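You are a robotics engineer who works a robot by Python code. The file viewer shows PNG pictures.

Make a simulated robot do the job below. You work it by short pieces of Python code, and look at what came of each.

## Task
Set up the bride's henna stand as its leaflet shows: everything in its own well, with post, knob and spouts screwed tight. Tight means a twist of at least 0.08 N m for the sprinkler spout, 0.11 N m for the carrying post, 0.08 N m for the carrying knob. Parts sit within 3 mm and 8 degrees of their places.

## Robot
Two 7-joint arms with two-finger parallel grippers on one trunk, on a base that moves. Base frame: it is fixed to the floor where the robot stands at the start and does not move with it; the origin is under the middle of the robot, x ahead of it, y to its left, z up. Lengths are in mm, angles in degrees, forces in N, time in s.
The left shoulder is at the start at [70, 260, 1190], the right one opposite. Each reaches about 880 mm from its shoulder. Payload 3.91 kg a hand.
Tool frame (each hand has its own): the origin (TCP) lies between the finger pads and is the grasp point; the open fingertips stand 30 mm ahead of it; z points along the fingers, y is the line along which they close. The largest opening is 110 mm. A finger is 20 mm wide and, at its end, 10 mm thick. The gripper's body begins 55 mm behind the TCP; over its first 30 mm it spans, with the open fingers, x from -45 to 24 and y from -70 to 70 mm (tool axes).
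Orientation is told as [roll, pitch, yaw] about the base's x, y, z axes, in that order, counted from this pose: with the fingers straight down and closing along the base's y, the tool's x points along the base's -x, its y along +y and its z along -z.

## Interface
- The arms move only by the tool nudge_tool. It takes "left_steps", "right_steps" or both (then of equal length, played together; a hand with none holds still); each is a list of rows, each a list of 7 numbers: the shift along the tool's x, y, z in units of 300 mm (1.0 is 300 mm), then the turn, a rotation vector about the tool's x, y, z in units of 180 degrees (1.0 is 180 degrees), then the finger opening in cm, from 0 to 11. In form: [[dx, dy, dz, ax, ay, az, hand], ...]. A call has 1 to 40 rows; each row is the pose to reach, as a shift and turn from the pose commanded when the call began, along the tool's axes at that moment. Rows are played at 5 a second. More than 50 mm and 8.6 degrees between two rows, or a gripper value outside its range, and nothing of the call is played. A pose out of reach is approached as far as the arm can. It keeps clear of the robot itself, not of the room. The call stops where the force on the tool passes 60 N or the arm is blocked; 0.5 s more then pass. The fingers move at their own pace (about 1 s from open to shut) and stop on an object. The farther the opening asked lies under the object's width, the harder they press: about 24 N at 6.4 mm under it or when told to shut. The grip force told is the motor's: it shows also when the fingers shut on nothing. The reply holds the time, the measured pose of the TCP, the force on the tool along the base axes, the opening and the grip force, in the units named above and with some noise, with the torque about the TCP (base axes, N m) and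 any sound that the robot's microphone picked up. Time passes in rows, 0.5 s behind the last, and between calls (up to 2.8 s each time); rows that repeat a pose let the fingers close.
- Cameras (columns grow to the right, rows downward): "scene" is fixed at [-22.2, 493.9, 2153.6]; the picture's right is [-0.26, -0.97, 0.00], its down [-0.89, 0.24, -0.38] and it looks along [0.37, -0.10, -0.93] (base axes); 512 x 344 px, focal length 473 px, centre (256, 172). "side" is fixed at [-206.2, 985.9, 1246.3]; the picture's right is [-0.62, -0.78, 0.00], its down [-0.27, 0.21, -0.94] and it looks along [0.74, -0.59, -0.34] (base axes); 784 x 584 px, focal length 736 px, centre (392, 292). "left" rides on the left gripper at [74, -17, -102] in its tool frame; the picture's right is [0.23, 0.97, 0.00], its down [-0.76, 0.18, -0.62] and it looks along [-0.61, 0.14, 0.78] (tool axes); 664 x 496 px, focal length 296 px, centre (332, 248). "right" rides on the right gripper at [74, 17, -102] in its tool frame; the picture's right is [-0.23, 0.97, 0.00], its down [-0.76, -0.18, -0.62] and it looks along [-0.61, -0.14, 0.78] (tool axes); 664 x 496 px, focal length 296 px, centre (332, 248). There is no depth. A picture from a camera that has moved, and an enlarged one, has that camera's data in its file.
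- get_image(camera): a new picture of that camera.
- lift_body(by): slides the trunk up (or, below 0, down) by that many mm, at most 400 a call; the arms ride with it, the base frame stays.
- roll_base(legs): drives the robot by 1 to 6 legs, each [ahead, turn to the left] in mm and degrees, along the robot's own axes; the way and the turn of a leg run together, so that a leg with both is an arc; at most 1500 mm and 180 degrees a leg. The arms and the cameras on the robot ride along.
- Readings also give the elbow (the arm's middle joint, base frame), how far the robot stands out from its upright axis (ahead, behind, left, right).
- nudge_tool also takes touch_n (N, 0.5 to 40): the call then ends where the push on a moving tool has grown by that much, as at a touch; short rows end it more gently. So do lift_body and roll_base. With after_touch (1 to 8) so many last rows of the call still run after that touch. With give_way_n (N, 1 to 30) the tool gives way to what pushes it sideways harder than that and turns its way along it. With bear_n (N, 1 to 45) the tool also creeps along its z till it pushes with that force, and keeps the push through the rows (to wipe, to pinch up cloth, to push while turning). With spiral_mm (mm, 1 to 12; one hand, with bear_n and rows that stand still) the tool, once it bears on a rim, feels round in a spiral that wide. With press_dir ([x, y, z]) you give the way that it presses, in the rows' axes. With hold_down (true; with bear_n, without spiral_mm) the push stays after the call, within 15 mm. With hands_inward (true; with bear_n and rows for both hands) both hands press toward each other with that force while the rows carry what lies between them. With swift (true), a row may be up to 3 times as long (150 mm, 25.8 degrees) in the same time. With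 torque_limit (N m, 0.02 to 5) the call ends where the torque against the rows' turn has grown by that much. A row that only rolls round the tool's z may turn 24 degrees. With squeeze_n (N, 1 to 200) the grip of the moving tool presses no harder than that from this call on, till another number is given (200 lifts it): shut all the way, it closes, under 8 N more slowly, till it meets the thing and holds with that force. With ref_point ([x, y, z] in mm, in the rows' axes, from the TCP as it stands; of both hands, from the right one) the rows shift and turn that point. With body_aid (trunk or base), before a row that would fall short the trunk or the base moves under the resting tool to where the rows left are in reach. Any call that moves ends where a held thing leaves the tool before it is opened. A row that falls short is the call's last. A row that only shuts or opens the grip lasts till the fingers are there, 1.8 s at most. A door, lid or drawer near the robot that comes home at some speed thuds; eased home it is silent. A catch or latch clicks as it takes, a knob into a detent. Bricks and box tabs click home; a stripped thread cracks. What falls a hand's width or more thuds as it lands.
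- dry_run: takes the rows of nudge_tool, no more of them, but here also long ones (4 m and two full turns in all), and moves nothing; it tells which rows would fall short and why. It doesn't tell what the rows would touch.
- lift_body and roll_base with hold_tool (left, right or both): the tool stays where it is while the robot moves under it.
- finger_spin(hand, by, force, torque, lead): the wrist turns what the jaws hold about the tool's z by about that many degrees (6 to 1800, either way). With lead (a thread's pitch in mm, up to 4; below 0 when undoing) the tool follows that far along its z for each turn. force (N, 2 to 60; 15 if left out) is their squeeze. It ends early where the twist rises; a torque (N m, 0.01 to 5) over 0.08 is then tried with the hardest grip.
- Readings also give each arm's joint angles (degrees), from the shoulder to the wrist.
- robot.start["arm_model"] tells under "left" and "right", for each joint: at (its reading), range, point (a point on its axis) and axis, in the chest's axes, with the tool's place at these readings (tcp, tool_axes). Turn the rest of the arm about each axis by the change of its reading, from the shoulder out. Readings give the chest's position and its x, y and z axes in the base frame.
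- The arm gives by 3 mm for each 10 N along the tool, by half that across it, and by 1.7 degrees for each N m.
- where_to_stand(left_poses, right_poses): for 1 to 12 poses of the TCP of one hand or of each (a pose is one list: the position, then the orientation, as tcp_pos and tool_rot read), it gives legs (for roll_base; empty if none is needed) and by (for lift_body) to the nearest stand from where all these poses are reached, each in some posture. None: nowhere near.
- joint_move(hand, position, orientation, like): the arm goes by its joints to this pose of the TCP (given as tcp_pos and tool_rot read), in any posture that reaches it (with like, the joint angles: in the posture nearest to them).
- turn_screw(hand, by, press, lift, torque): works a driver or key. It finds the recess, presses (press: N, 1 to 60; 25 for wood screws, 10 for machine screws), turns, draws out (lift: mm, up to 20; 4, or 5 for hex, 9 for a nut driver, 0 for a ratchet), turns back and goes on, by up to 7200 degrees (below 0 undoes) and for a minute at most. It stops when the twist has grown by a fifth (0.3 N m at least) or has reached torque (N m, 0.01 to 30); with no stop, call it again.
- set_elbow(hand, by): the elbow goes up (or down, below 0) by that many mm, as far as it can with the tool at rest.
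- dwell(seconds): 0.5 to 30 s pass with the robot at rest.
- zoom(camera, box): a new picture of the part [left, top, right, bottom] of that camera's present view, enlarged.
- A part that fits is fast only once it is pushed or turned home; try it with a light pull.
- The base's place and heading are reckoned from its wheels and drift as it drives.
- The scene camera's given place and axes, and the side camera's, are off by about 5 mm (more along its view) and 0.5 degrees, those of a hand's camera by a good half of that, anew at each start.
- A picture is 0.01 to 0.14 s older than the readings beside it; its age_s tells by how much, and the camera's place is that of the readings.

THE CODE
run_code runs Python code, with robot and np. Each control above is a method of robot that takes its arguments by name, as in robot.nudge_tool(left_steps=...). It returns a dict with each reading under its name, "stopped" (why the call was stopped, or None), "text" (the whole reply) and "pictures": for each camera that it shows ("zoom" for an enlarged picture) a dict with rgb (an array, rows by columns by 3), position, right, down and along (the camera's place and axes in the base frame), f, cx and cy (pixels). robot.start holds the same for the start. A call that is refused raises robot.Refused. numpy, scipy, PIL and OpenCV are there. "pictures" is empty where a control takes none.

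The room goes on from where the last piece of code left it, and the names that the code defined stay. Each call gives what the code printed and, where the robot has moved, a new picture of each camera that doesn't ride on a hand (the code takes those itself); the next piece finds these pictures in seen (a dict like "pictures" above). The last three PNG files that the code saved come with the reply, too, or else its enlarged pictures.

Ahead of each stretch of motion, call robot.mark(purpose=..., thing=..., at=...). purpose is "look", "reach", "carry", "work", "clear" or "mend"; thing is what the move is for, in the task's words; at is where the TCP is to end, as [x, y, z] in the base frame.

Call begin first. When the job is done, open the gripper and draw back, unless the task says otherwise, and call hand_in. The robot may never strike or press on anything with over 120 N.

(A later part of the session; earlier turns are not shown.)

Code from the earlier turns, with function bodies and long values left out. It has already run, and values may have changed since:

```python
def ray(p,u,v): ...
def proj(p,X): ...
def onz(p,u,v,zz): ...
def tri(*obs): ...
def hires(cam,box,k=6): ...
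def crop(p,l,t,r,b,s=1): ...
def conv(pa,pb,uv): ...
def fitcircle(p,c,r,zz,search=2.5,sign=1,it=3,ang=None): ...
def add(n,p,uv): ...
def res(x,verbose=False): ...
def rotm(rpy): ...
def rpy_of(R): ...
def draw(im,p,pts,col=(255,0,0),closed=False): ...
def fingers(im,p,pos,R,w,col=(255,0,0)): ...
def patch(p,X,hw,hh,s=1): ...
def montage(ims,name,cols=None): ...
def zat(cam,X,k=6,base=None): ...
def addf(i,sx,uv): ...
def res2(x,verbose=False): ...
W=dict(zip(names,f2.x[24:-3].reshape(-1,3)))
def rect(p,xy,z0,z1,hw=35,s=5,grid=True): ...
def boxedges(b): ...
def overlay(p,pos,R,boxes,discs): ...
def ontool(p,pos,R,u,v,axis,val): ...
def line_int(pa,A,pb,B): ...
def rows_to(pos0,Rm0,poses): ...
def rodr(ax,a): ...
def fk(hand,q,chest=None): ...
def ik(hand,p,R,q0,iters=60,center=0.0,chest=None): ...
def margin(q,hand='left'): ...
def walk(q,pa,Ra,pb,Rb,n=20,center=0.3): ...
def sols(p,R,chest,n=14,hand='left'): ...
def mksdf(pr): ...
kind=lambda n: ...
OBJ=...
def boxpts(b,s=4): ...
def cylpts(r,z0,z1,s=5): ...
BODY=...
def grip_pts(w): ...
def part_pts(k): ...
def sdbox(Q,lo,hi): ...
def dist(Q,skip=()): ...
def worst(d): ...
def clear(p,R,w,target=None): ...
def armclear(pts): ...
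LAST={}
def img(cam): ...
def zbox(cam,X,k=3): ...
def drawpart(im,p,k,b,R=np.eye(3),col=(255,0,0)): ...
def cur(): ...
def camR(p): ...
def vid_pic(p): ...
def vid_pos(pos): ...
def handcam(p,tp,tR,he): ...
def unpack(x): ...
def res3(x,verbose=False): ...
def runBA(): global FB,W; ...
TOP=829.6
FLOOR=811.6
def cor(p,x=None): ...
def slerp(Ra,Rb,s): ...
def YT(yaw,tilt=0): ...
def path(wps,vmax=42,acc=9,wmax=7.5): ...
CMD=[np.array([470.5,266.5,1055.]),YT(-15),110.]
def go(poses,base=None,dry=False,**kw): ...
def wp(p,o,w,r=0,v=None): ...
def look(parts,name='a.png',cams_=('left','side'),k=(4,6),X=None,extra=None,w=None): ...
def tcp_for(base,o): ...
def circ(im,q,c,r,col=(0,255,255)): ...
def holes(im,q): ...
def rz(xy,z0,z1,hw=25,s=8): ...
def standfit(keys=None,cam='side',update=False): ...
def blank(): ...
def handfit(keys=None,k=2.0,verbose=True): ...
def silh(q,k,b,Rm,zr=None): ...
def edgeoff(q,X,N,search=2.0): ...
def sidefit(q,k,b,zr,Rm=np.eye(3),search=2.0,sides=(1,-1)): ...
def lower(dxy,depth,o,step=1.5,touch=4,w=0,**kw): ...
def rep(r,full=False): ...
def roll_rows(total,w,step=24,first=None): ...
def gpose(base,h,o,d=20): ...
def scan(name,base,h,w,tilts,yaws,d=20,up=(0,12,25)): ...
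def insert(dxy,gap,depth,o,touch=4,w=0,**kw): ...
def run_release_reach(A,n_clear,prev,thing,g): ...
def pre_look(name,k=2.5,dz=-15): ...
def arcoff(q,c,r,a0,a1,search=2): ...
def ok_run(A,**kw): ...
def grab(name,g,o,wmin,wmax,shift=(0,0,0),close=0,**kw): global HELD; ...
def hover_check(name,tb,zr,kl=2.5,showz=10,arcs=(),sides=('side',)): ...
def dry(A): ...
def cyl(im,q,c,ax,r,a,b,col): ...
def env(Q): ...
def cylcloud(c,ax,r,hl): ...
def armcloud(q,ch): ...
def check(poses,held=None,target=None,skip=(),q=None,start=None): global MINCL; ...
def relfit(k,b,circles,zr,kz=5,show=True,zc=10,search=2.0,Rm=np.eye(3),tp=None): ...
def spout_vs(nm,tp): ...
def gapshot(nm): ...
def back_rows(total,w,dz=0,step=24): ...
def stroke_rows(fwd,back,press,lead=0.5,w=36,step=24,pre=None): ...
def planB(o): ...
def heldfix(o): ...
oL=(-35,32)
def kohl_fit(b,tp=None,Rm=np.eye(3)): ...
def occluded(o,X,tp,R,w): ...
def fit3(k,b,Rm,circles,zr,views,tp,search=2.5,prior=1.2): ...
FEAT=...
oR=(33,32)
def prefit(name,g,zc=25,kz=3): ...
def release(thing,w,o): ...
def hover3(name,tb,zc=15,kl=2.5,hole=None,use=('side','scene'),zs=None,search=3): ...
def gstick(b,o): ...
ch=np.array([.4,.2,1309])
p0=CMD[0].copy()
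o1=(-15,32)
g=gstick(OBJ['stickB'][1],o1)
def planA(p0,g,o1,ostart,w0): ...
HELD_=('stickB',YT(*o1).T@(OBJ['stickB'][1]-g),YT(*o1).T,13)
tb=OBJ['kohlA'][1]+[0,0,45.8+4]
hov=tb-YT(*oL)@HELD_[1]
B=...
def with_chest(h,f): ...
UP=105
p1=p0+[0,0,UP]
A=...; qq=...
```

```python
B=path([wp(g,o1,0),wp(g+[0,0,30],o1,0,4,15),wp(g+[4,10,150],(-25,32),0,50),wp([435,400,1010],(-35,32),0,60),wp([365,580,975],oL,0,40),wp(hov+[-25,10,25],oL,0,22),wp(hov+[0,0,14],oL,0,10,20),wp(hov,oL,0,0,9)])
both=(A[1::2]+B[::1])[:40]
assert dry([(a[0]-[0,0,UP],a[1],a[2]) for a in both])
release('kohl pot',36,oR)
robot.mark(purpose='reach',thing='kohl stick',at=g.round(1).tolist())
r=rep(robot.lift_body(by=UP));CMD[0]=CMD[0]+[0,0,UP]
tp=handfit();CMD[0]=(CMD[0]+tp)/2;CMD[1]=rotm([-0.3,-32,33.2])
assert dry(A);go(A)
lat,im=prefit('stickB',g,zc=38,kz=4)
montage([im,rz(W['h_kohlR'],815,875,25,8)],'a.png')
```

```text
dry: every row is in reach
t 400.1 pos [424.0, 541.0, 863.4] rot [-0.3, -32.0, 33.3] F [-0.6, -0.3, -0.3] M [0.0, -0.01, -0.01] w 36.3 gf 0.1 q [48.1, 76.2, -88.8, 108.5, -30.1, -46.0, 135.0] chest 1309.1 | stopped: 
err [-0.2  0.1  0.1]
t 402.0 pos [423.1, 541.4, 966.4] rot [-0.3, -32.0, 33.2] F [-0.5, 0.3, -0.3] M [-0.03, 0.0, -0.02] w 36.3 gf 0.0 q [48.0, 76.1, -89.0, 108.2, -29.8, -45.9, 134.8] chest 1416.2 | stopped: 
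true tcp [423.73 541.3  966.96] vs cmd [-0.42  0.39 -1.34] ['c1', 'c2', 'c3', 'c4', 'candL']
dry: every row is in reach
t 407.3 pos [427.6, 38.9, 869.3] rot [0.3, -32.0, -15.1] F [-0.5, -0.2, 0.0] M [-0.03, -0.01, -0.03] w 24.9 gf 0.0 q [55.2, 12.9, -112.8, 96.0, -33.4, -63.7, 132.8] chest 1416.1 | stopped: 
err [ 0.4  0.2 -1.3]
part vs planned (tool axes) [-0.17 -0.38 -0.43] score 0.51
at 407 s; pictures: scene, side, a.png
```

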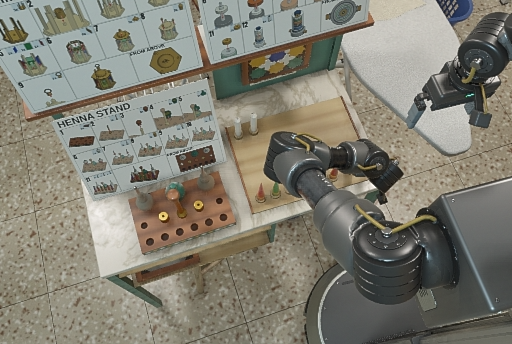

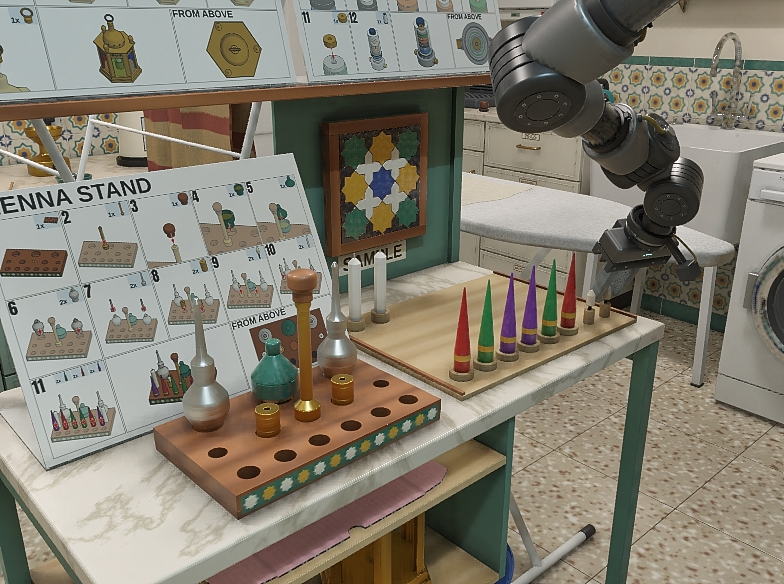

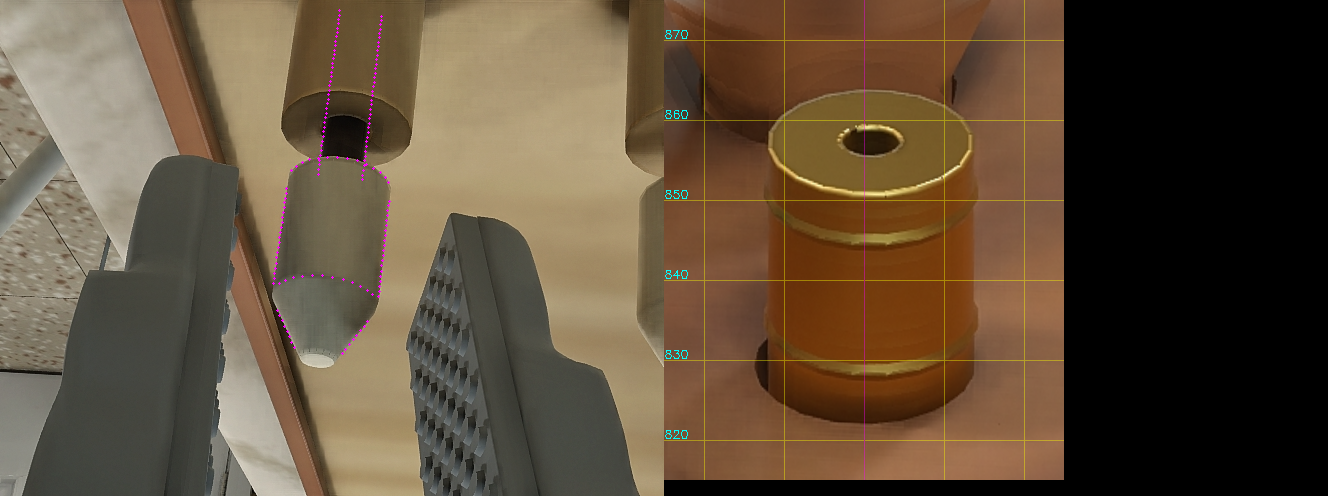

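```python
def static_fit(name,zc=35):
    b=OBJ[name][1];k=OBJ[name][0];V=[cor(zat('side',b+[0,0,zc],6)),patch(zat('scene',b+[0,0,zc],6),b+[0,0,zc],70,70,2)]
    d,ims,s=fit3(k,b,np.eye(3),[(12.7,45.8,180),(3.7,45.8,180)],[(20,24),(28,39)],V,cur()[0],search=1.5);print(name,d.round(2),s);return d,ims
for n in('kohlA','kohlB'):
    d,ims=static_fit(n);OBJ[n][1][:2]+=d[:2]
tb=OBJ['kohlA'][1]+[0,0,45.8+4];hov=tb-YT(*oL)@HELD_[1]
B=path([wp(g,o1,0),wp(g+[0,0,32],o1,0,4,15),wp(g+[4,10,150],(-25,32),0,50),wp([435,400,1010],(-35,32),0,60),wp([365,580,975],oL,0,40),wp(hov+[-25,10,25],oL,0,22),wp(hov+[0,0,14],oL,0,10,20),wp(hov,oL,0,0,9)])
assert dry(B)
grab('stickB',g,o1,9,14,shift=YT(*o1)[:,1]*lat)
robot.mark(purpose='carry',thing='kohl stick',at=(hov-[0,0,34]).round(1).tolist());go(B)
e=hover3('stickB',tb,hole=(tb-[0,0,4],3.7),kl=3.5,zc=18,use=('side','scene'))
```

```text
kohlA [-0.6  -0.25  0.6 ] 1.63
kohlB [-1.  -0.5  0.5] 1.61
dry: every row is in reach
t 408.1 pos [428.2, 37.5, 871.4] rot [0.3, -32.0, -15.1] F [0.7, 1.2, 0.2] M [0.01, 0.01, 0.0] w 11.5 gf 24.0 q [55.1, 12.9, -112.5, 96.1, -33.8, -63.8, 132.9] chest 1416.1 | stopped: 
err [ 1.1 -0.8  0.8]
t 413.5 pos [419.1, 658.3, 925.4] rot [0.2, -32.1, -35.0] F [-0.1, -0.7, 0.2] M [0.0, 0.01, 0.03] w 11.6 gf 23.8 q [41.9, 74.8, -90.0, 62.1, -16.2, 29.8, 55.6] chest 1415.3 | stopped: 
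err [1.4 0.5 0.9]
true tcp [418.35 657.54 925.53] vs cmd [ 0.69 -0.25  1.03] ['c3', 'c4', 'c5', 'candL']
by hand [ 0.89 -0.15  1.05] fit [ 0.05  0.05 -0.6 ] score 1.31 => error [ 0.94 -0.1   0.45]
at 413 s; pictures: scene, side, a.png
```

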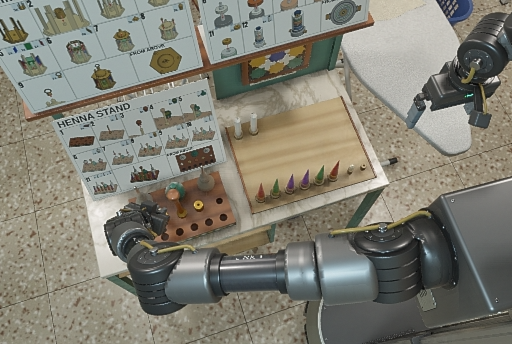

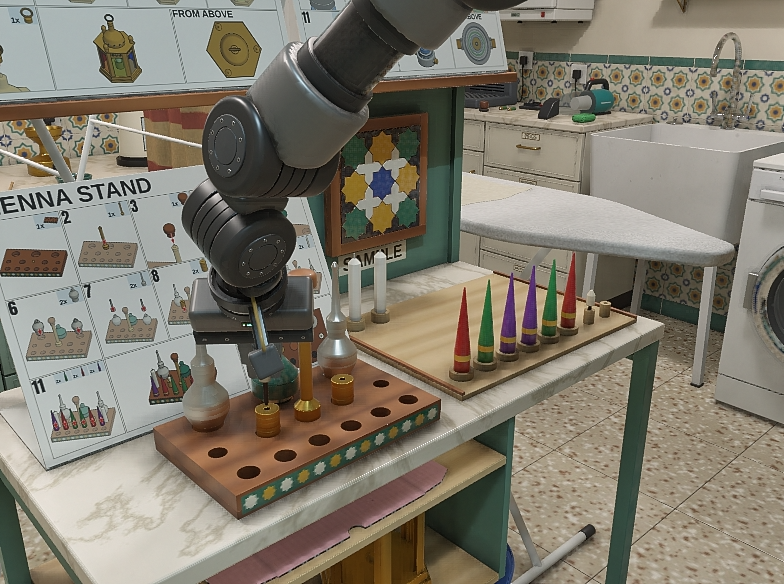

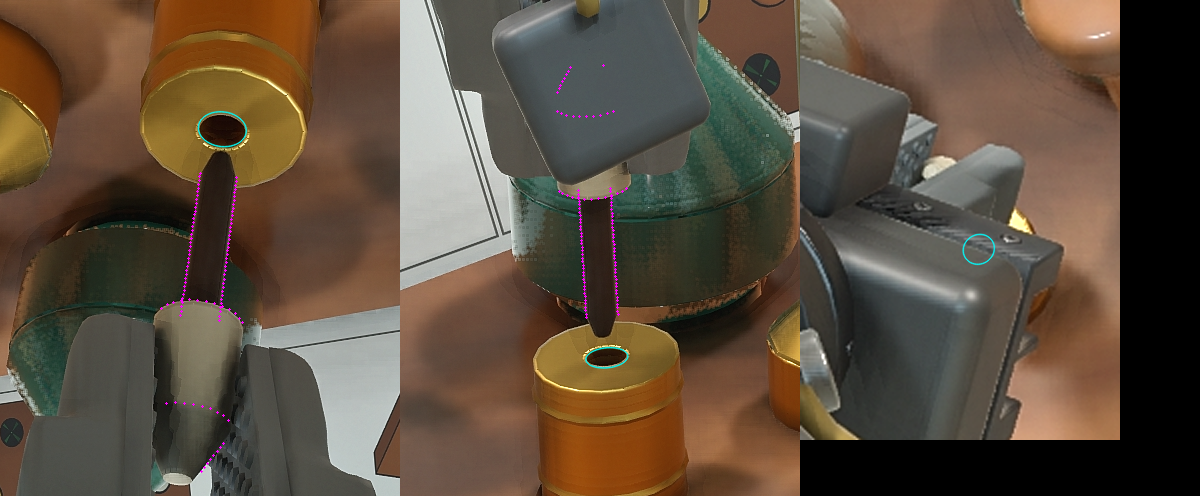

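```python
r=insert(-e[:2],4.4,30,oL,touch=3)
OBJ['stickB']=('stick',OBJ['kohlA'][1]+[0,0,15.8])
q=cor(zat('left',OBJ['kohlA'][1]+[0,0,50],3.5));montage([q['rgb']],'a.png')
```

```text
t 416.6 pos [417.5, 658.0, 891.4] rot [0.2, -32.1, -34.9] F [0.9, -0.8, 0.4] M [-0.02, -0.01, 0.02] w 11.6 gf 23.9 q [37.8, 69.9, -89.4, 54.8, -12.7, 32.3, 55.7] chest 1415.3 | stopped: stopped in row 13 (left hand): the force on the tool changed by as much as was asked; the commanded pose now l
went down 33.1 of 34.4
at 417 s; pictures: scene, side, a.png
```

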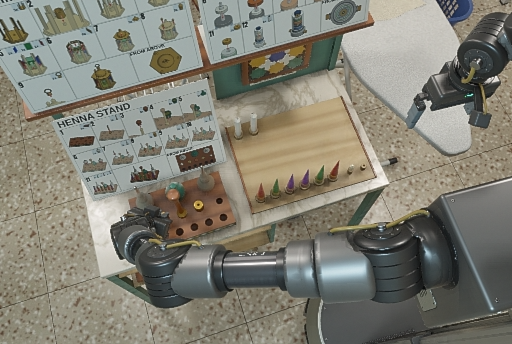

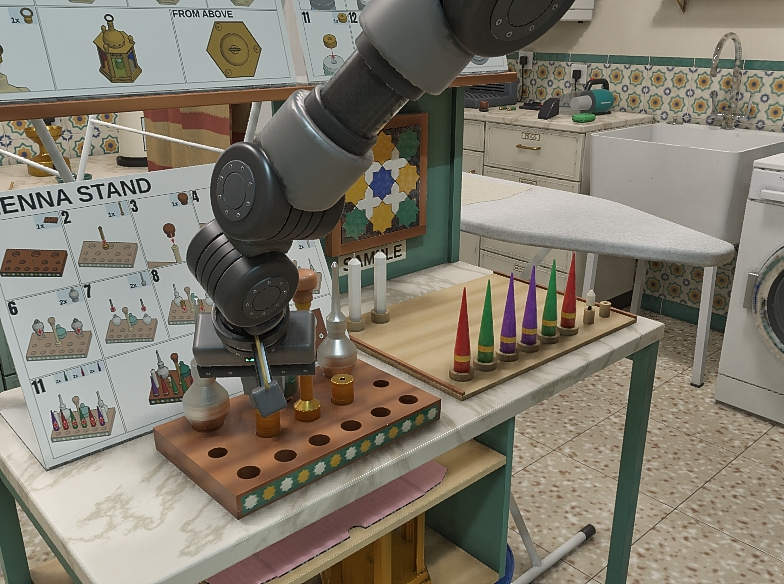

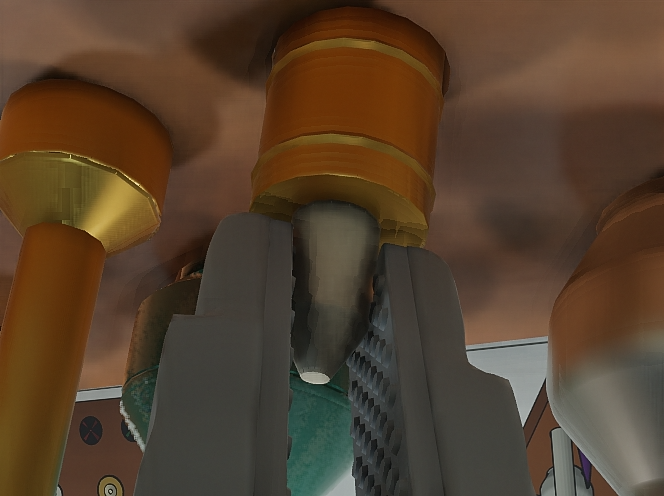

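```python
p0=CMD[0].copy();zt=YT(*oL)[:,2];o1=(2,32);g=gstick(OBJ['stickA'][1],o1)
A=path([wp(p0,oL,24),wp(p0-zt*25+[0,0,12],oL,24,15,22),wp([365,600,965],oL,24,35),wp([435,400,1000],(-35,32),24,60),wp(g+[5,30,128],(-18,32),24,45),wp(g+[0,0,50],o1,24,10,25),wp(g,o1,24,0,12)])
qq=check(A)
HELD_=('stickA',YT(*o1).T@(OBJ['stickA'][1]-g),YT(*o1).T,13)
tb=OBJ['kohlB'][1]+[0,0,45.8+4];hov=tb-YT(*oR)@HELD_[1]
B=path([wp(g,o1,0),wp(g+[0,0,32],o1,0,4,15),wp(g+[0,0,75],o1,0,10,30),wp(g+[8,15,152],(-20,32),0,40),wp([445,330,1012],(-15,32),0,60),wp(hov+[-15,-45,50],oR,0,30),wp(hov+[0,0,14],oR,0,10,20),wp(hov,oR,0,0,9)])
check(B,held=HELD_,skip=('tray','ring_stickA'),q=qq,start=(g,YT(*o1),0))
print(dry(A),dry((A[1::2]+B)[:40]));blank()
```

```text
26 rows; near: {'fing-kohlA': (9.0, 0), 'fing-stickB': (5.1, 0), 'ik-18': (np.float64(-3.0), 18), 'ik-19': (np.float64(-4.5), 19), 'ik-20': (np.float64(-4.1), 20), 'fing-stickA': (5.6, 24), 'fing-ring_stickA': (11.3, 25)} ; joint margin 0 q end [ 38.  20. -90.  98. -31. -77. 121.]
23 rows; near: {'held-kohlB': (4.0, 22)} ; joint margin 9 q end [ 21. -12.  61. 102.  26. -71. -59.]
dry: left hand would fall short: row 19, 20, 21 (row 19: joint 5, 7 at its end (1 is at the shoulder); short by 9.0 mm and 3.0 degrees; another posture of the arm reaches the last pose; with body_aid the robot looks for a place from which the rows are in reach)
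dry: left hand would fall short: row 10 (row 10: joint 5, 7 at its end (1 is at the shoulder); short by 28.0 mm and 7.0 degrees; another posture of the arm reaches the last pose; with body_aid the robot looks for a place from which the rows are in reach)
False False
at 417 s; pictures: scene, side, a.png
```

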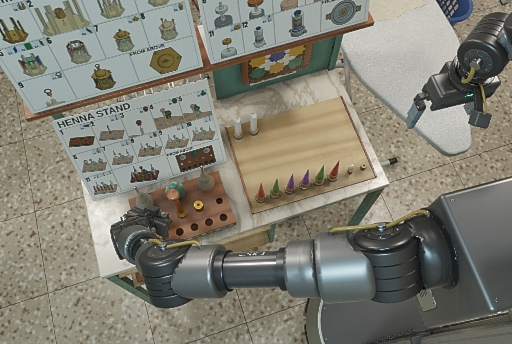

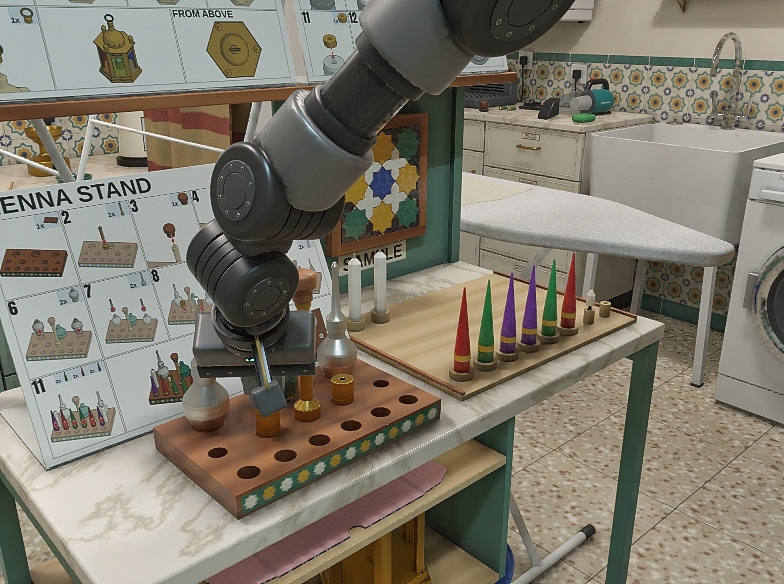

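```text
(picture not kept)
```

```python
o1=(0,32);g=gstick(OBJ['stickA'][1],o1);z1=YT(*o1)[:,2]
A=path([wp(p0,oL,24),wp(p0-zt*25+[0,0,12],oL,24,15,22),wp([355,620,925],(-30,32),24,35),wp([365,360,915],(-20,32),24,60),wp(g+[-52,15,35],(-3,32),24,35),wp(g+[-10,0,18],o1,24,10,22),wp(g,o1,24,0,12)])
qq=check(A)
HELD_=('stickA',YT(*o1).T@(OBJ['stickA'][1]-g),YT(*o1).T,13);hov=tb-YT(*oR)@HELD_[1]
B=path([wp(g,o1,0),wp(g+[0,0,34],o1,0,6,15),wp(g+[-52,15,45],(-3,32),0,25),wp([368,360,930],(0,32),0,60),wp(hov+[-40,-45,25],oR,0,30),wp(hov+[0,0,12],oR,0,10,20),wp(hov,oR,0,0,9)])
check(B,held=HELD_,skip=('tray','ring_stickA'),q=qq,start=(g,YT(*o1),0))
print(dry(A),dry((A[1::2]+B)[:40]));blank()
```

```text
22 rows; near: {'fing-kohlA': (9.0, 0), 'fing-stickB': (5.1, 0), 'fing-stickA': (5.6, 20), 'fing-ring_stickA': (11.3, 21)} ; joint margin 23 q end [ 21.  19. -79.  98.  32. -76.  48.]
20 rows; near: {'held-kohlB': (4.0, 19)} ; joint margin 20 q end [  7.  67. -41. 101. -29. -48. 116.]
dry: every row is in reach
dry: every row is in reach
True True
at 417 s; pictures: scene, side, a.png
```

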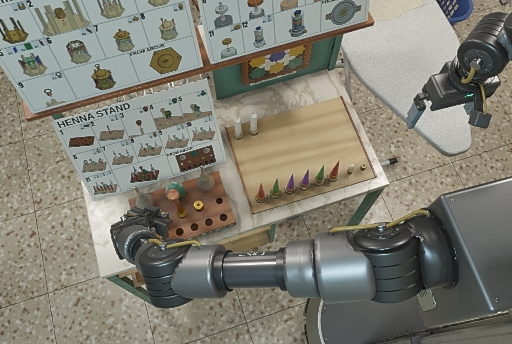

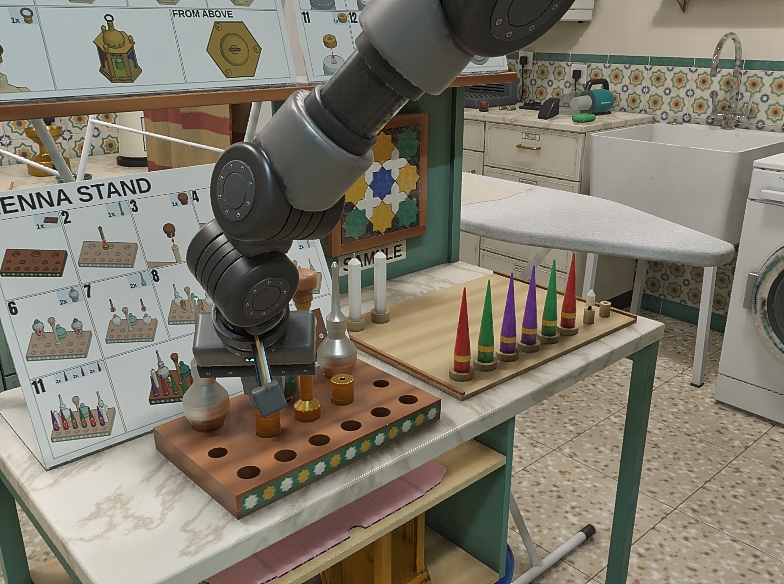

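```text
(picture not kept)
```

```python
release('kohl stick',24,oL)
robot.mark(purpose='reach',thing='kohl stick',at=g.round(1).tolist());go(A)
lat,im=prefit('stickA',g,zc=38,kz=4)
montage([im,rz(W['h_kohlL'],835,895,25,8)],'a.png')
```

```text
t 417.2 pos [417.1, 657.8, 892.0] rot [0.2, -32.0, -35.0] F [0.7, -1.1, 0.0] M [-0.02, 0.02, 0.0] w 24.5 gf 0.1 q [37.8, 70.0, -89.3, 55.0, -12.6, 32.2, 55.7] chest 1415.3 | stopped: 
err [ 0.1 -0.1  0.6]
t 422.0 pos [425.2, 78.5, 870.6] rot [0.1, -32.0, -0.1] F [0.1, -1.1, -0.7] M [0.03, 0.01, -0.01] w 24.5 gf 0.0 q [25.4, 20.8, -83.3, 99.0, 18.9, -77.0, 65.1] chest 1415.8 | stopped: 
err [ 0.2 -0.4 -0. ]
part vs planned (tool axes) [-1.37  0.47 -0.09] score 0.5
at 422 s; pictures: scene, side, a.png
```

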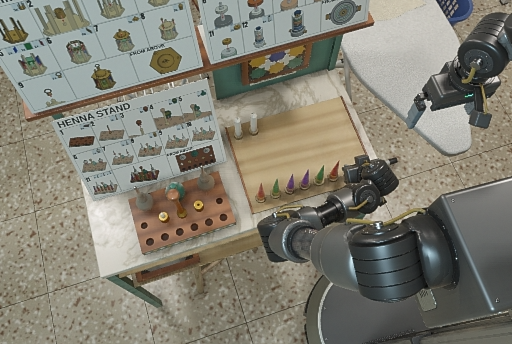

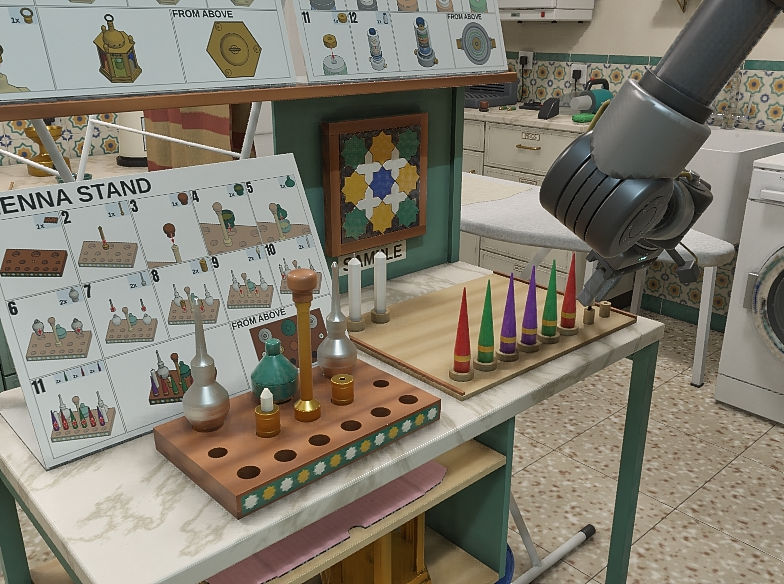

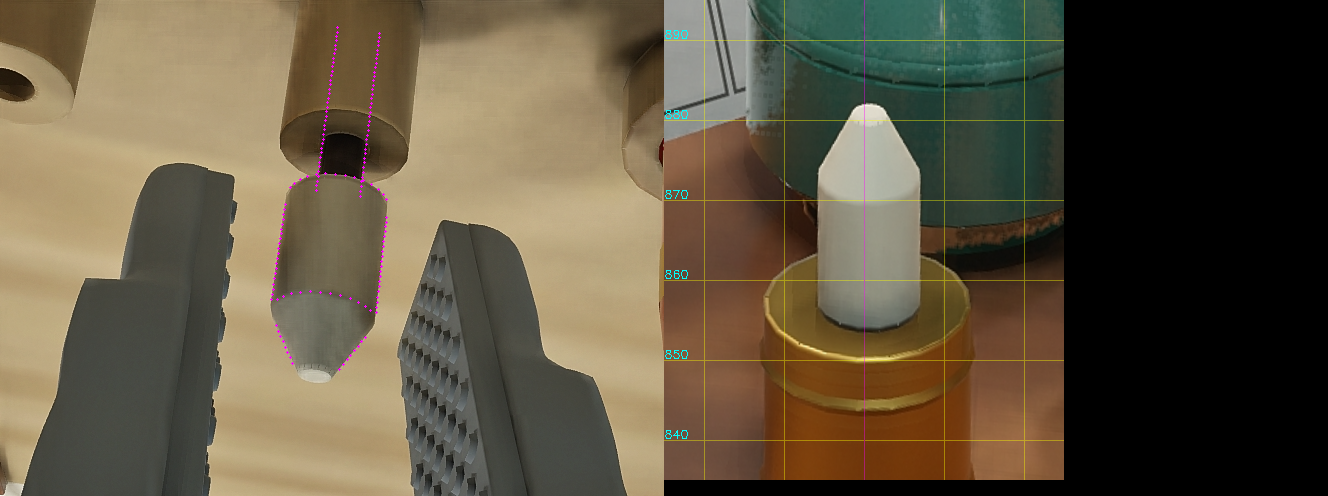

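```python
grab('stickA',g,o1,9,14,shift=YT(*o1)[:,1]*lat+[0.4,0,0.3])
robot.mark(purpose='carry',thing='kohl stick',at=(hov-[0,0,34]).round(1).tolist());go(B)
e=hover3('stickA',tb,hole=(tb-[0,0,4],3.7),kl=3.5,zc=18,use=('side',))
```

```text
t 422.6 pos [425.4, 78.6, 870.5] rot [0.1, -32.0, -0.1] F [0.3, 0.1, 0.8] M [-0.01, -0.02, -0.01] w 11.6 gf 24.8 q [25.3, 20.8, -83.2, 99.0, 18.9, -76.9, 65.1] chest 1416.1 | stopped: 
err [-0.  -0.7 -0.4]
t 426.9 pos [425.4, 542.1, 924.6] rot [0.0, -31.9, 33.0] F [0.0, 0.2, -0.5] M [-0.01, -0.01, -0.02] w 11.5 gf 24.1 q [27.0, 71.3, -68.7, 101.5, -24.4, -46.2, 124.3] chest 1416.0 | stopped: 
err [0.4 0.4 0.1]
true tcp [425.25 541.4  926.04] vs cmd [ 0.25 -0.34  1.54] ['c1', 'c2', 'c3', 'c4']
by hand [ 0.15 -0.4   1.52] fit [0.85 0.5  0.4 ] score 1.41 => error [1.   0.1  1.92]
at 427 s; pictures: scene, side, a.png
```

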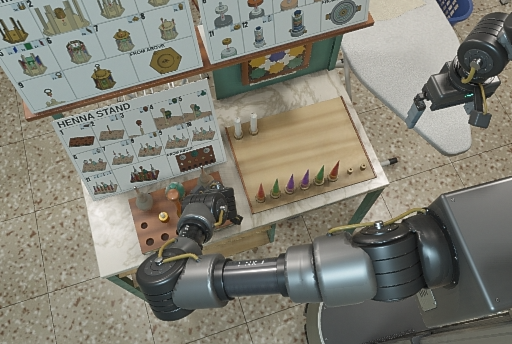

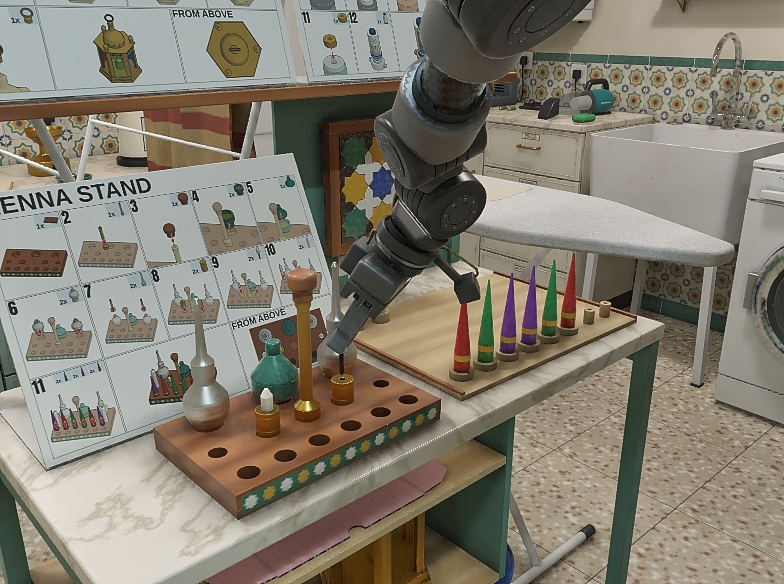

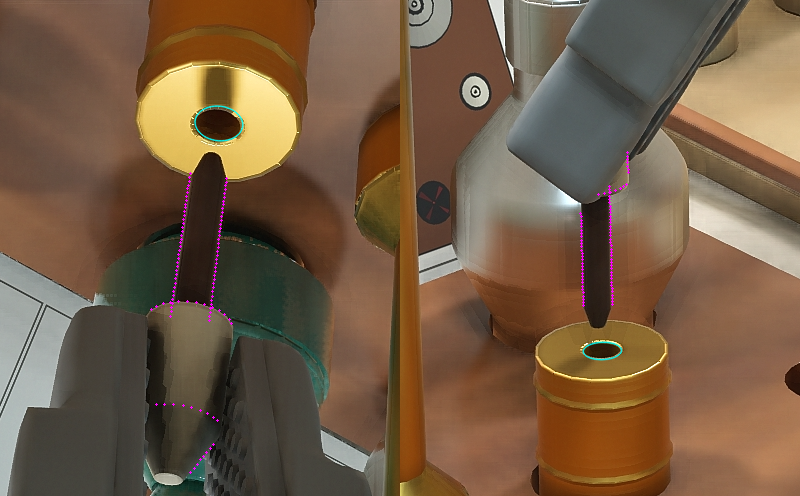

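```python
r=insert(np.array([-0.85,-0.1]),5.5,30,oR,touch=3)
OBJ['stickA']=('stick',OBJ['kohlB'][1]+[0,0,15.8])
for n in('candA','candB'):print(n);scan(n,OBJ[n][1],80,32,(25,35),range(-45,46,15),d=18,up=(0,15,30))
for k in('h_candL','h_candR'):print(k);scan('candA',np.r_[W[k][:2],FLOOR],80,30,(25,35),range(-45,46,15),d=18)
q=cor(zat('left',OBJ['kohlB'][1]+[0,0,50],3.5));montage([q['rgb'][:,132:532]],'a.png')
```

```text
t 429.8 pos [425.1, 541.5, 890.6] rot [0.0, -31.9, 33.0] F [-0.7, -0.8, 1.3] M [-0.02, -0.03, -0.02] w 11.5 gf 24.2 q [24.7, 67.9, -70.0, 96.0, -18.0, -44.6, 119.7] chest 1415.9 | stopped: stopped in row 12 (left hand): the force on the tool changed by as much as was asked; the commanded pose now l
went down 33.9 of 35.5
candA
tilt 25: -45:-5(leafl) -30:-3(leafl) -15:2(leafl) 0:7(candB) 15:6(candB) 30:1(candB) 45:1(candB) 
tilt 35: -45:-5(leafl) -30:-2(leafl) -15:12(candB) 0:7(candB) 15:6(candB) 30:1(candB) 45:-4(candB) 
candB
tilt 25: -45:4(candA) -30:-0(candA) -15:5(candA) 0:7(candA) 15:8(candA) 30:10(candA) 45:13(candA) 
tilt 35: -45:-2(candA) -30:-1(candA) -15:5(candA) 0:7(candA) 15:10(candA) 30:10(candA) 45:12(candA) 
h_candL
tilt 25: -45:27(sprA) -30:29(stick) -15:29(stick) 0:30(stick) 15:26(sprA) 30:21(sprA) 45:14(knob) 
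tilt 35: -45:27(spout) -30:29(stick) -15:30(stick) 0:30(stick) 15:26(spout) 30:21(spout) 45:13(knob) 
h_candR
tilt 25: -45:6(knob) -30:20(spout) -15:23(sprB) 0:28(sprB) 15:30(stick) 30:28(stick) 45:29(stick) 
tilt 35: -45:0(knob) -30:20(spout) -15:22(spout) 0:28(spout) 15:29(stick) 30:29(stick) 45:30(stick)
at 430 s; pictures: scene, side, a.png
```

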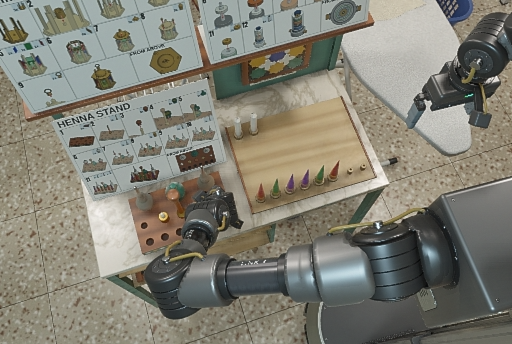

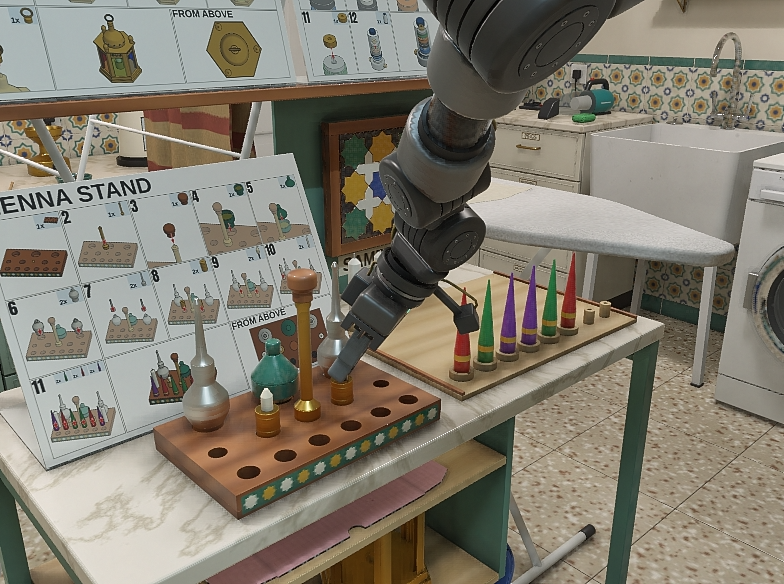

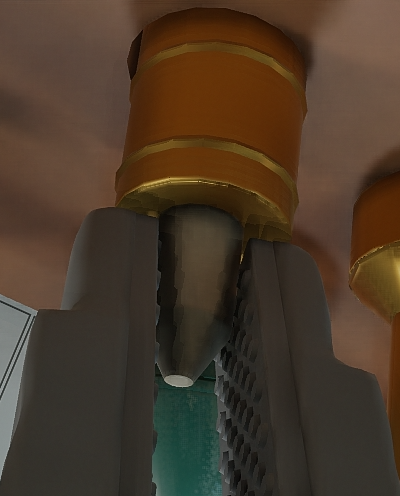

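```python
p0=CMD[0].copy();zt=YT(*oR)[:,2];oc=(12,35);g=gpose(OBJ['candB'][1],88,oc,19);zc_=YT(*oc)[:,2]
A=path([wp(p0,oR,24),wp(p0-zt*22+[0,0,14],oR,24,15,22),wp([420,470,990],(20,32),28,35),wp([520,335,1010],(5,32),30,60),wp(g-zc_*55,oc,30,20),wp(g,oc,30,0,14)])
qq=check(A)
HELD_=('candB',YT(*oc).T@(OBJ['candB'][1]-g),YT(*oc).T,18.6)
od=(-10,35);tb=np.r_[W['h_candL'][:2],TOP+4];hov=tb-YT(*od)@HELD_[1]
B=path([wp(g,oc,0),wp(g+[0,0,26],oc,0,6,15),wp(g+[-70,10,60],(8,35),0,30),wp([470,425,1000],(0,35),0,50),wp([360,480,985],od,0,40),wp([345,690,975],od,0,40),wp(hov+[0,0,22],od,0,14,24),wp(hov,od,0,0,10)])
check(B,held=HELD_,skip=('tray','ring_candB'),q=qq,start=(g,YT(*oc),0))
print(dry(A),dry((A[1::2]+B)[:40]));blank()
```

```text
17 rows; near: {'fing-kohlB': (8.0, 0), 'fing-stickA': (5.6, 0), 'fing-candB': (5.7, 16), 'fing-candA': (11.4, 16)} ; joint margin 23 q end [ 41.  35. -62.  75. -30. -49.  96.]
21 rows; near: {'held-stand': (4.0, 20)} ; joint margin 25 q end [ 12.  76. -51.  62. -17.  19.  69.]
dry: every row is in reach
dry: every row is in reach
True True
at 430 s; pictures: scene, side, a.png
```

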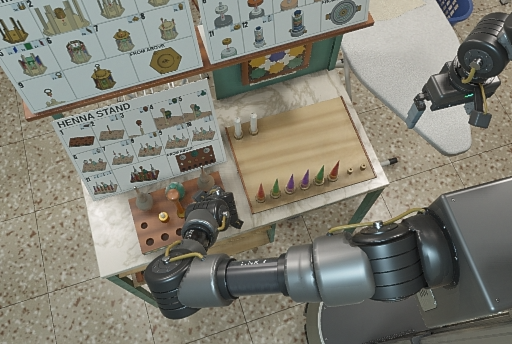

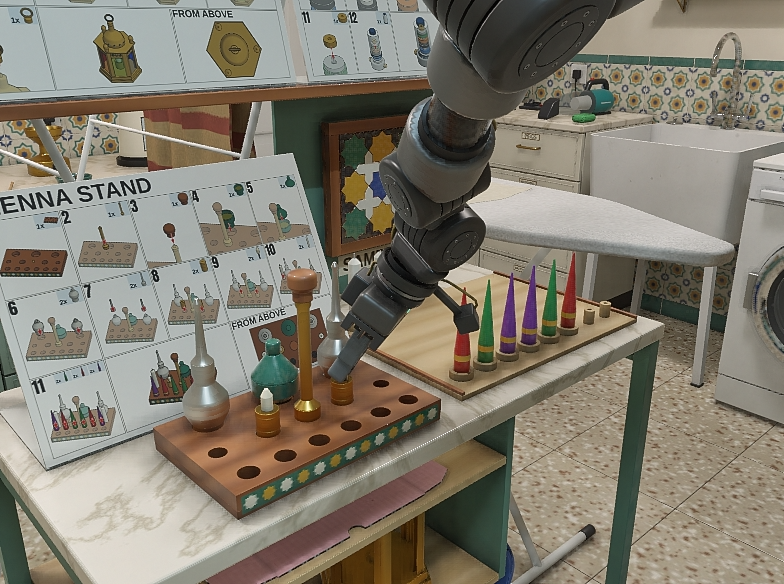

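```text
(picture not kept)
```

```python
def margins(poses,held=None,skip=()):
    out=[];hs_={held[0]} if held else set();hp=part_pts(OBJ[held[0]][0])@held[2].T+held[1] if held else None
    for p,R,w in poses:
        Q=np.r_[BODY,grip_pts(held[3] if held else w)]
        if held:Q=np.r_[Q,hp]
        v,k=worst(dist(Q@R.T+p,hs_|set(skip)));out.append('%.0f%s'%(v,'('+k[:6]+')' if v<25 else ''))
    print(' '.join(out))
margins(A);margins(B,HELD_,('tray','table','ring_candB'))
release('kohl stick',24,oR)
robot.mark(purpose='reach',thing='candle',at=g.round(1).tolist());go(A)
FEAT['cand']=([(9.3,105,60)],[(18,103),(106,111)])
lat,im=prefit('candB',g,zc=75,kz=2.2)
montage([im,rz(W['h_kohlR'],835,895,25,8)],'a.png')
```

```text
6(stickA) 10(stickA) 24(stickA) 44 55 50 66 80 99 88 56 31 17(candB) 7(candB) 6(candB) 6(candB) 6(candB)
19(candA) 20(candA) 20(candA) 35 59 77 78 65 58 57 52 50 39 43 44 40 35 30 20(stand) 9(stand) 4(stand)
t 430.6 pos [425.2, 541.8, 890.2] rot [0.0, -31.9, 33.0] F [-0.4, 0.6, -0.5] M [0.01, -0.02, -0.02] w 23.4 gf 0.0 q [24.7, 67.9, -70.0, 95.9, -17.9, -44.5, 119.7] chest 1416.0 | stopped: 
err [ 0.8  0.2 -0.4]
t 434.4 pos [636.6, 326.2, 911.0] rot [0.1, -35.0, 11.8] F [-0.4, 0.2, 1.1] M [0.02, -0.01, 0.02] w 29.5 gf 0.0 q [46.8, 36.7, -72.2, 74.8, -30.0, -45.6, 104.2] chest 1416.0 | stopped: 
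err [ 1.4  0.9 -0.1]
part vs planned (tool axes) [ 0.79 -0.87 -1.73] score 0.72
at 434 s; pictures: scene, side, a.png
```

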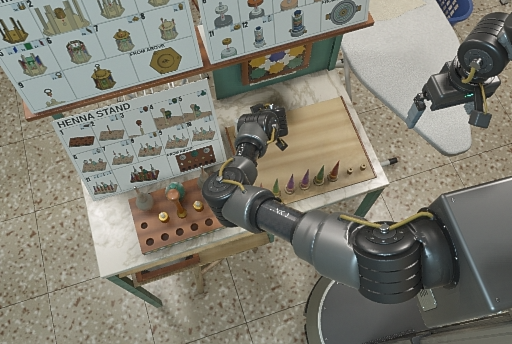

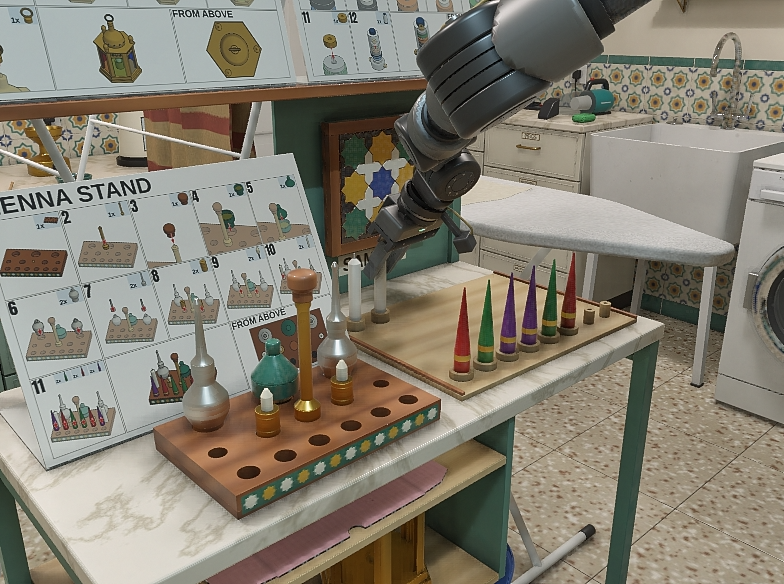

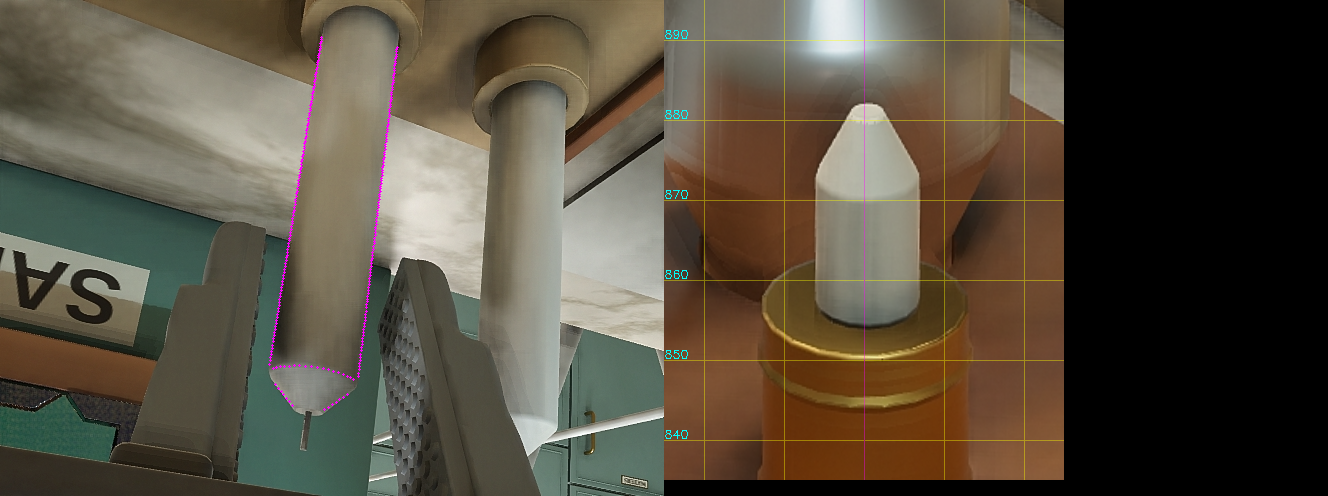

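```python
FEATP={'cand':FEAT['cand']}
grab('candB',g,oc,15,20,shift=YT(*oc)[:,1]*lat+[-1.0,0,0],squeeze_n=16)
robot.mark(purpose='carry',thing='candle',at=(hov-[0,0,22]).round(1).tolist());go(B)
FEAT['cand']=([(9.3,0,75)],[(1,35)])
e=hover3('candB',tb,hole=(W['h_candL'],10.15),kl=3,zc=18,use=('side',))
```

```text
t 435.5 pos [634.5, 326.0, 910.7] rot [-0.1, -35.0, 12.1] F [-0.9, -0.2, 0.6] M [-0.01, -0.01, 0.01] w 18.3 gf 13.7 q [46.6, 36.7, -72.0, 75.2, -30.2, -46.1, 104.6] chest 1416.0 | stopped: 
err [ 0.1  1.6 -0.4]
t 440.2 pos [411.2, 714.8, 936.5] rot [0.2, -35.2, -9.8] F [0.4, -0.1, -0.6] M [-0.01, 0.02, 0.0] w 17.9 gf 13.9 q [23.4, 77.8, -71.2, 63.5, -7.8, 19.8, 76.0] chest 1415.9 | stopped: 
err [-0.6 -0.7 -0.7]
true tcp [410.69 714.47 936.04] vs cmd [-1.06 -1.02 -1.12] ['candL']
by hand [-0.64 -0.73 -1.08] fit [ 0.65 -0.4   2.25] score 1.49 => error [ 0.01 -1.13  1.17]
at 440 s; pictures: scene, side, a.png
```

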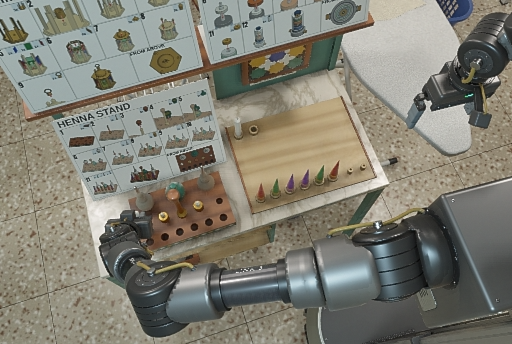

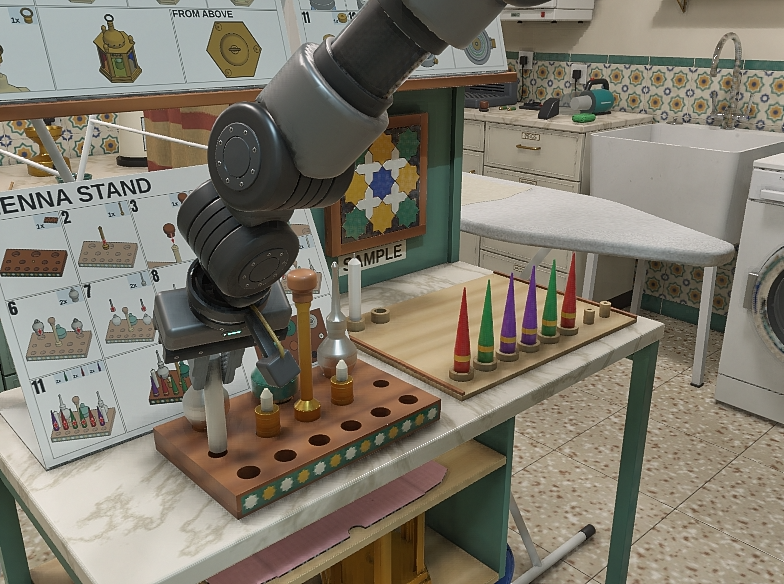

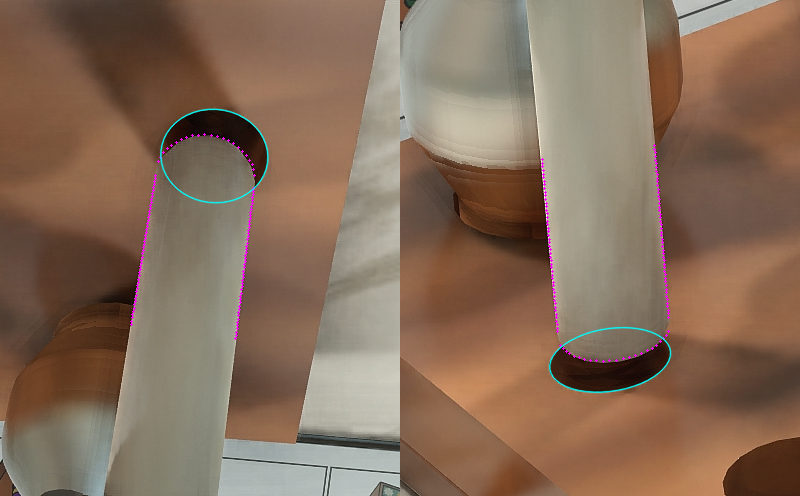

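```python
r=insert(-e[:2],4.5,18,od)
OBJ['candB']=('cand',np.r_[W['h_candL'][:2],FLOOR])
p0=CMD[0].copy();zt=YT(*od)[:,2];oc=(15,35);g=gpose(OBJ['candA'][1],88,oc,19);zc_=YT(*oc)[:,2]
A=path([wp(p0,od,30),wp(p0-zt*45+[-8,0,0],od,30,20,22),wp([350,640,975],od,30,30),wp([385,470,1005],(-5,35),30,50),wp([530,365,1010],(8,35),30,50),wp(g-zc_*55,oc,30,20),wp(g,oc,30,0,14)])
qq=check(A);margins(A)
HELD_=('candA',YT(*oc).T@(OBJ['candA'][1]-g),YT(*oc).T,18.6)
od2=(12,35);tb=np.r_[W['h_candR'][:2],TOP+4];hov=tb-YT(*od2)@HELD_[1]
B=path([wp(g,oc,0),wp(g+[0,0,26],oc,0,6,15),wp(g+[-60,-5,55],oc,0,30),wp([480,420,1005],(8,35),0,40),wp(hov+[0,0,40],od2,0,24,30),wp(hov,od2,0,0,11)])
check(B,held=HELD_,skip=('tray','ring_candA'),q=qq,start=(g,YT(*oc),0));margins(B,HELD_,('tray','table','ring_candA'))
print(dry(A),dry((A+B)[:40]));blank()
```

```text
t 442.7 pos [410.1, 717.4, 915.7] rot [0.1, -35.2, -9.6] F [-0.5, -1.2, 0.4] M [-0.04, 0.01, -0.03] w 17.9 gf 13.4 q [22.8, 74.2, -71.2, 58.0, -7.1, 21.9, 74.9] chest 1415.9 | stopped: stopped in row 10 (left hand): the force on the tool changed by as much as was asked; the commanded pose now l
went down 21.5 of 22.5
21 rows; near: {'fing-candB': (4.7, 1), 'fing-candA': (5.7, 20)} ; joint margin 23 q end [ 40.  39. -60.  74. -30. -46.  96.]
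5(candB) 5(candB) 16(candB) 26 51 42 27 36 64 68 61 72 97 94 62 35 18(candA) 8(candA) 6(candA) 6(candA) 6(candA)
14 rows; near: {'held-stand': (4.0, 13)} ; joint margin 29 q end [  8.  70. -49. 108. -15. -43.  95.]
26 26 31 40 50 64 74 51 35 31 28 19(stand) 9(stand) 4(stand)
dry: every row is in reach
dry: every row is in reach
True True
at 443 s; pictures: scene, side, a.png
```

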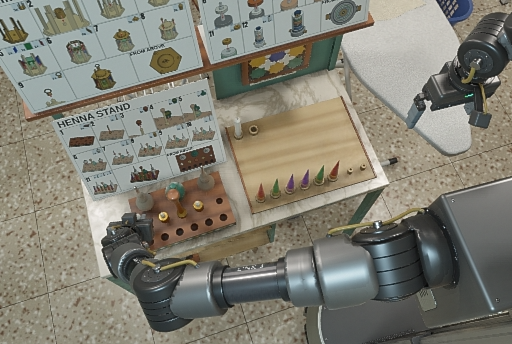

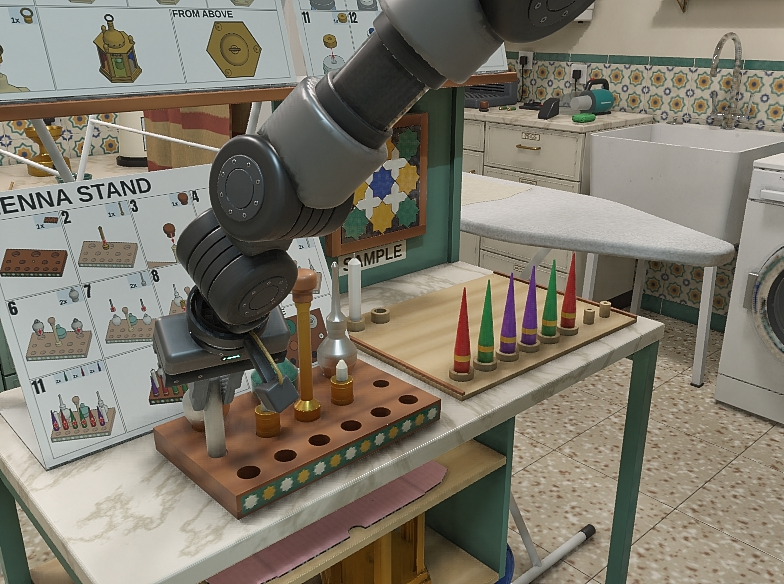

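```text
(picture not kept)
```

```python
release('candle',30,od)
robot.mark(purpose='reach',thing='candle',at=g.round(1).tolist());go(A)
FEAT['cand']=FEATP['cand'];lat,im=prefit('candA',g,zc=75,kz=2.2)
montage([im[:,132:532],rect(hires('side',[190,370,245,470],6),W['h_candL'],815,940,25,4)],'a.png')
```

```text
t 443.5 pos [410.8, 715.4, 914.6] rot [0.2, -35.3, -10.3] F [0.6, -0.3, -0.7] M [-0.03, -0.02, 0.02] w 30.2 gf 0.1 q [22.8, 74.2, -71.3, 57.9, -7.1, 22.2, 74.5] chest 1415.9 | stopped: 
err [-0.5 -1.5 -1.1]
t 448.0 pos [633.4, 373.8, 910.5] rot [0.1, -34.9, 14.6] F [0.0, 0.3, 0.6] M [-0.04, 0.03, 0.03] w 30.2 gf 0.2 q [43.7, 39.9, -66.5, 73.7, -29.8, -44.3, 101.0] chest 1415.8 | stopped: 
err [ 0.5 -1.  -0.6]
part vs planned (tool axes) [-1.07 -0.4  -1.28] score 0.75
at 448 s; pictures: scene, side, a.png
```

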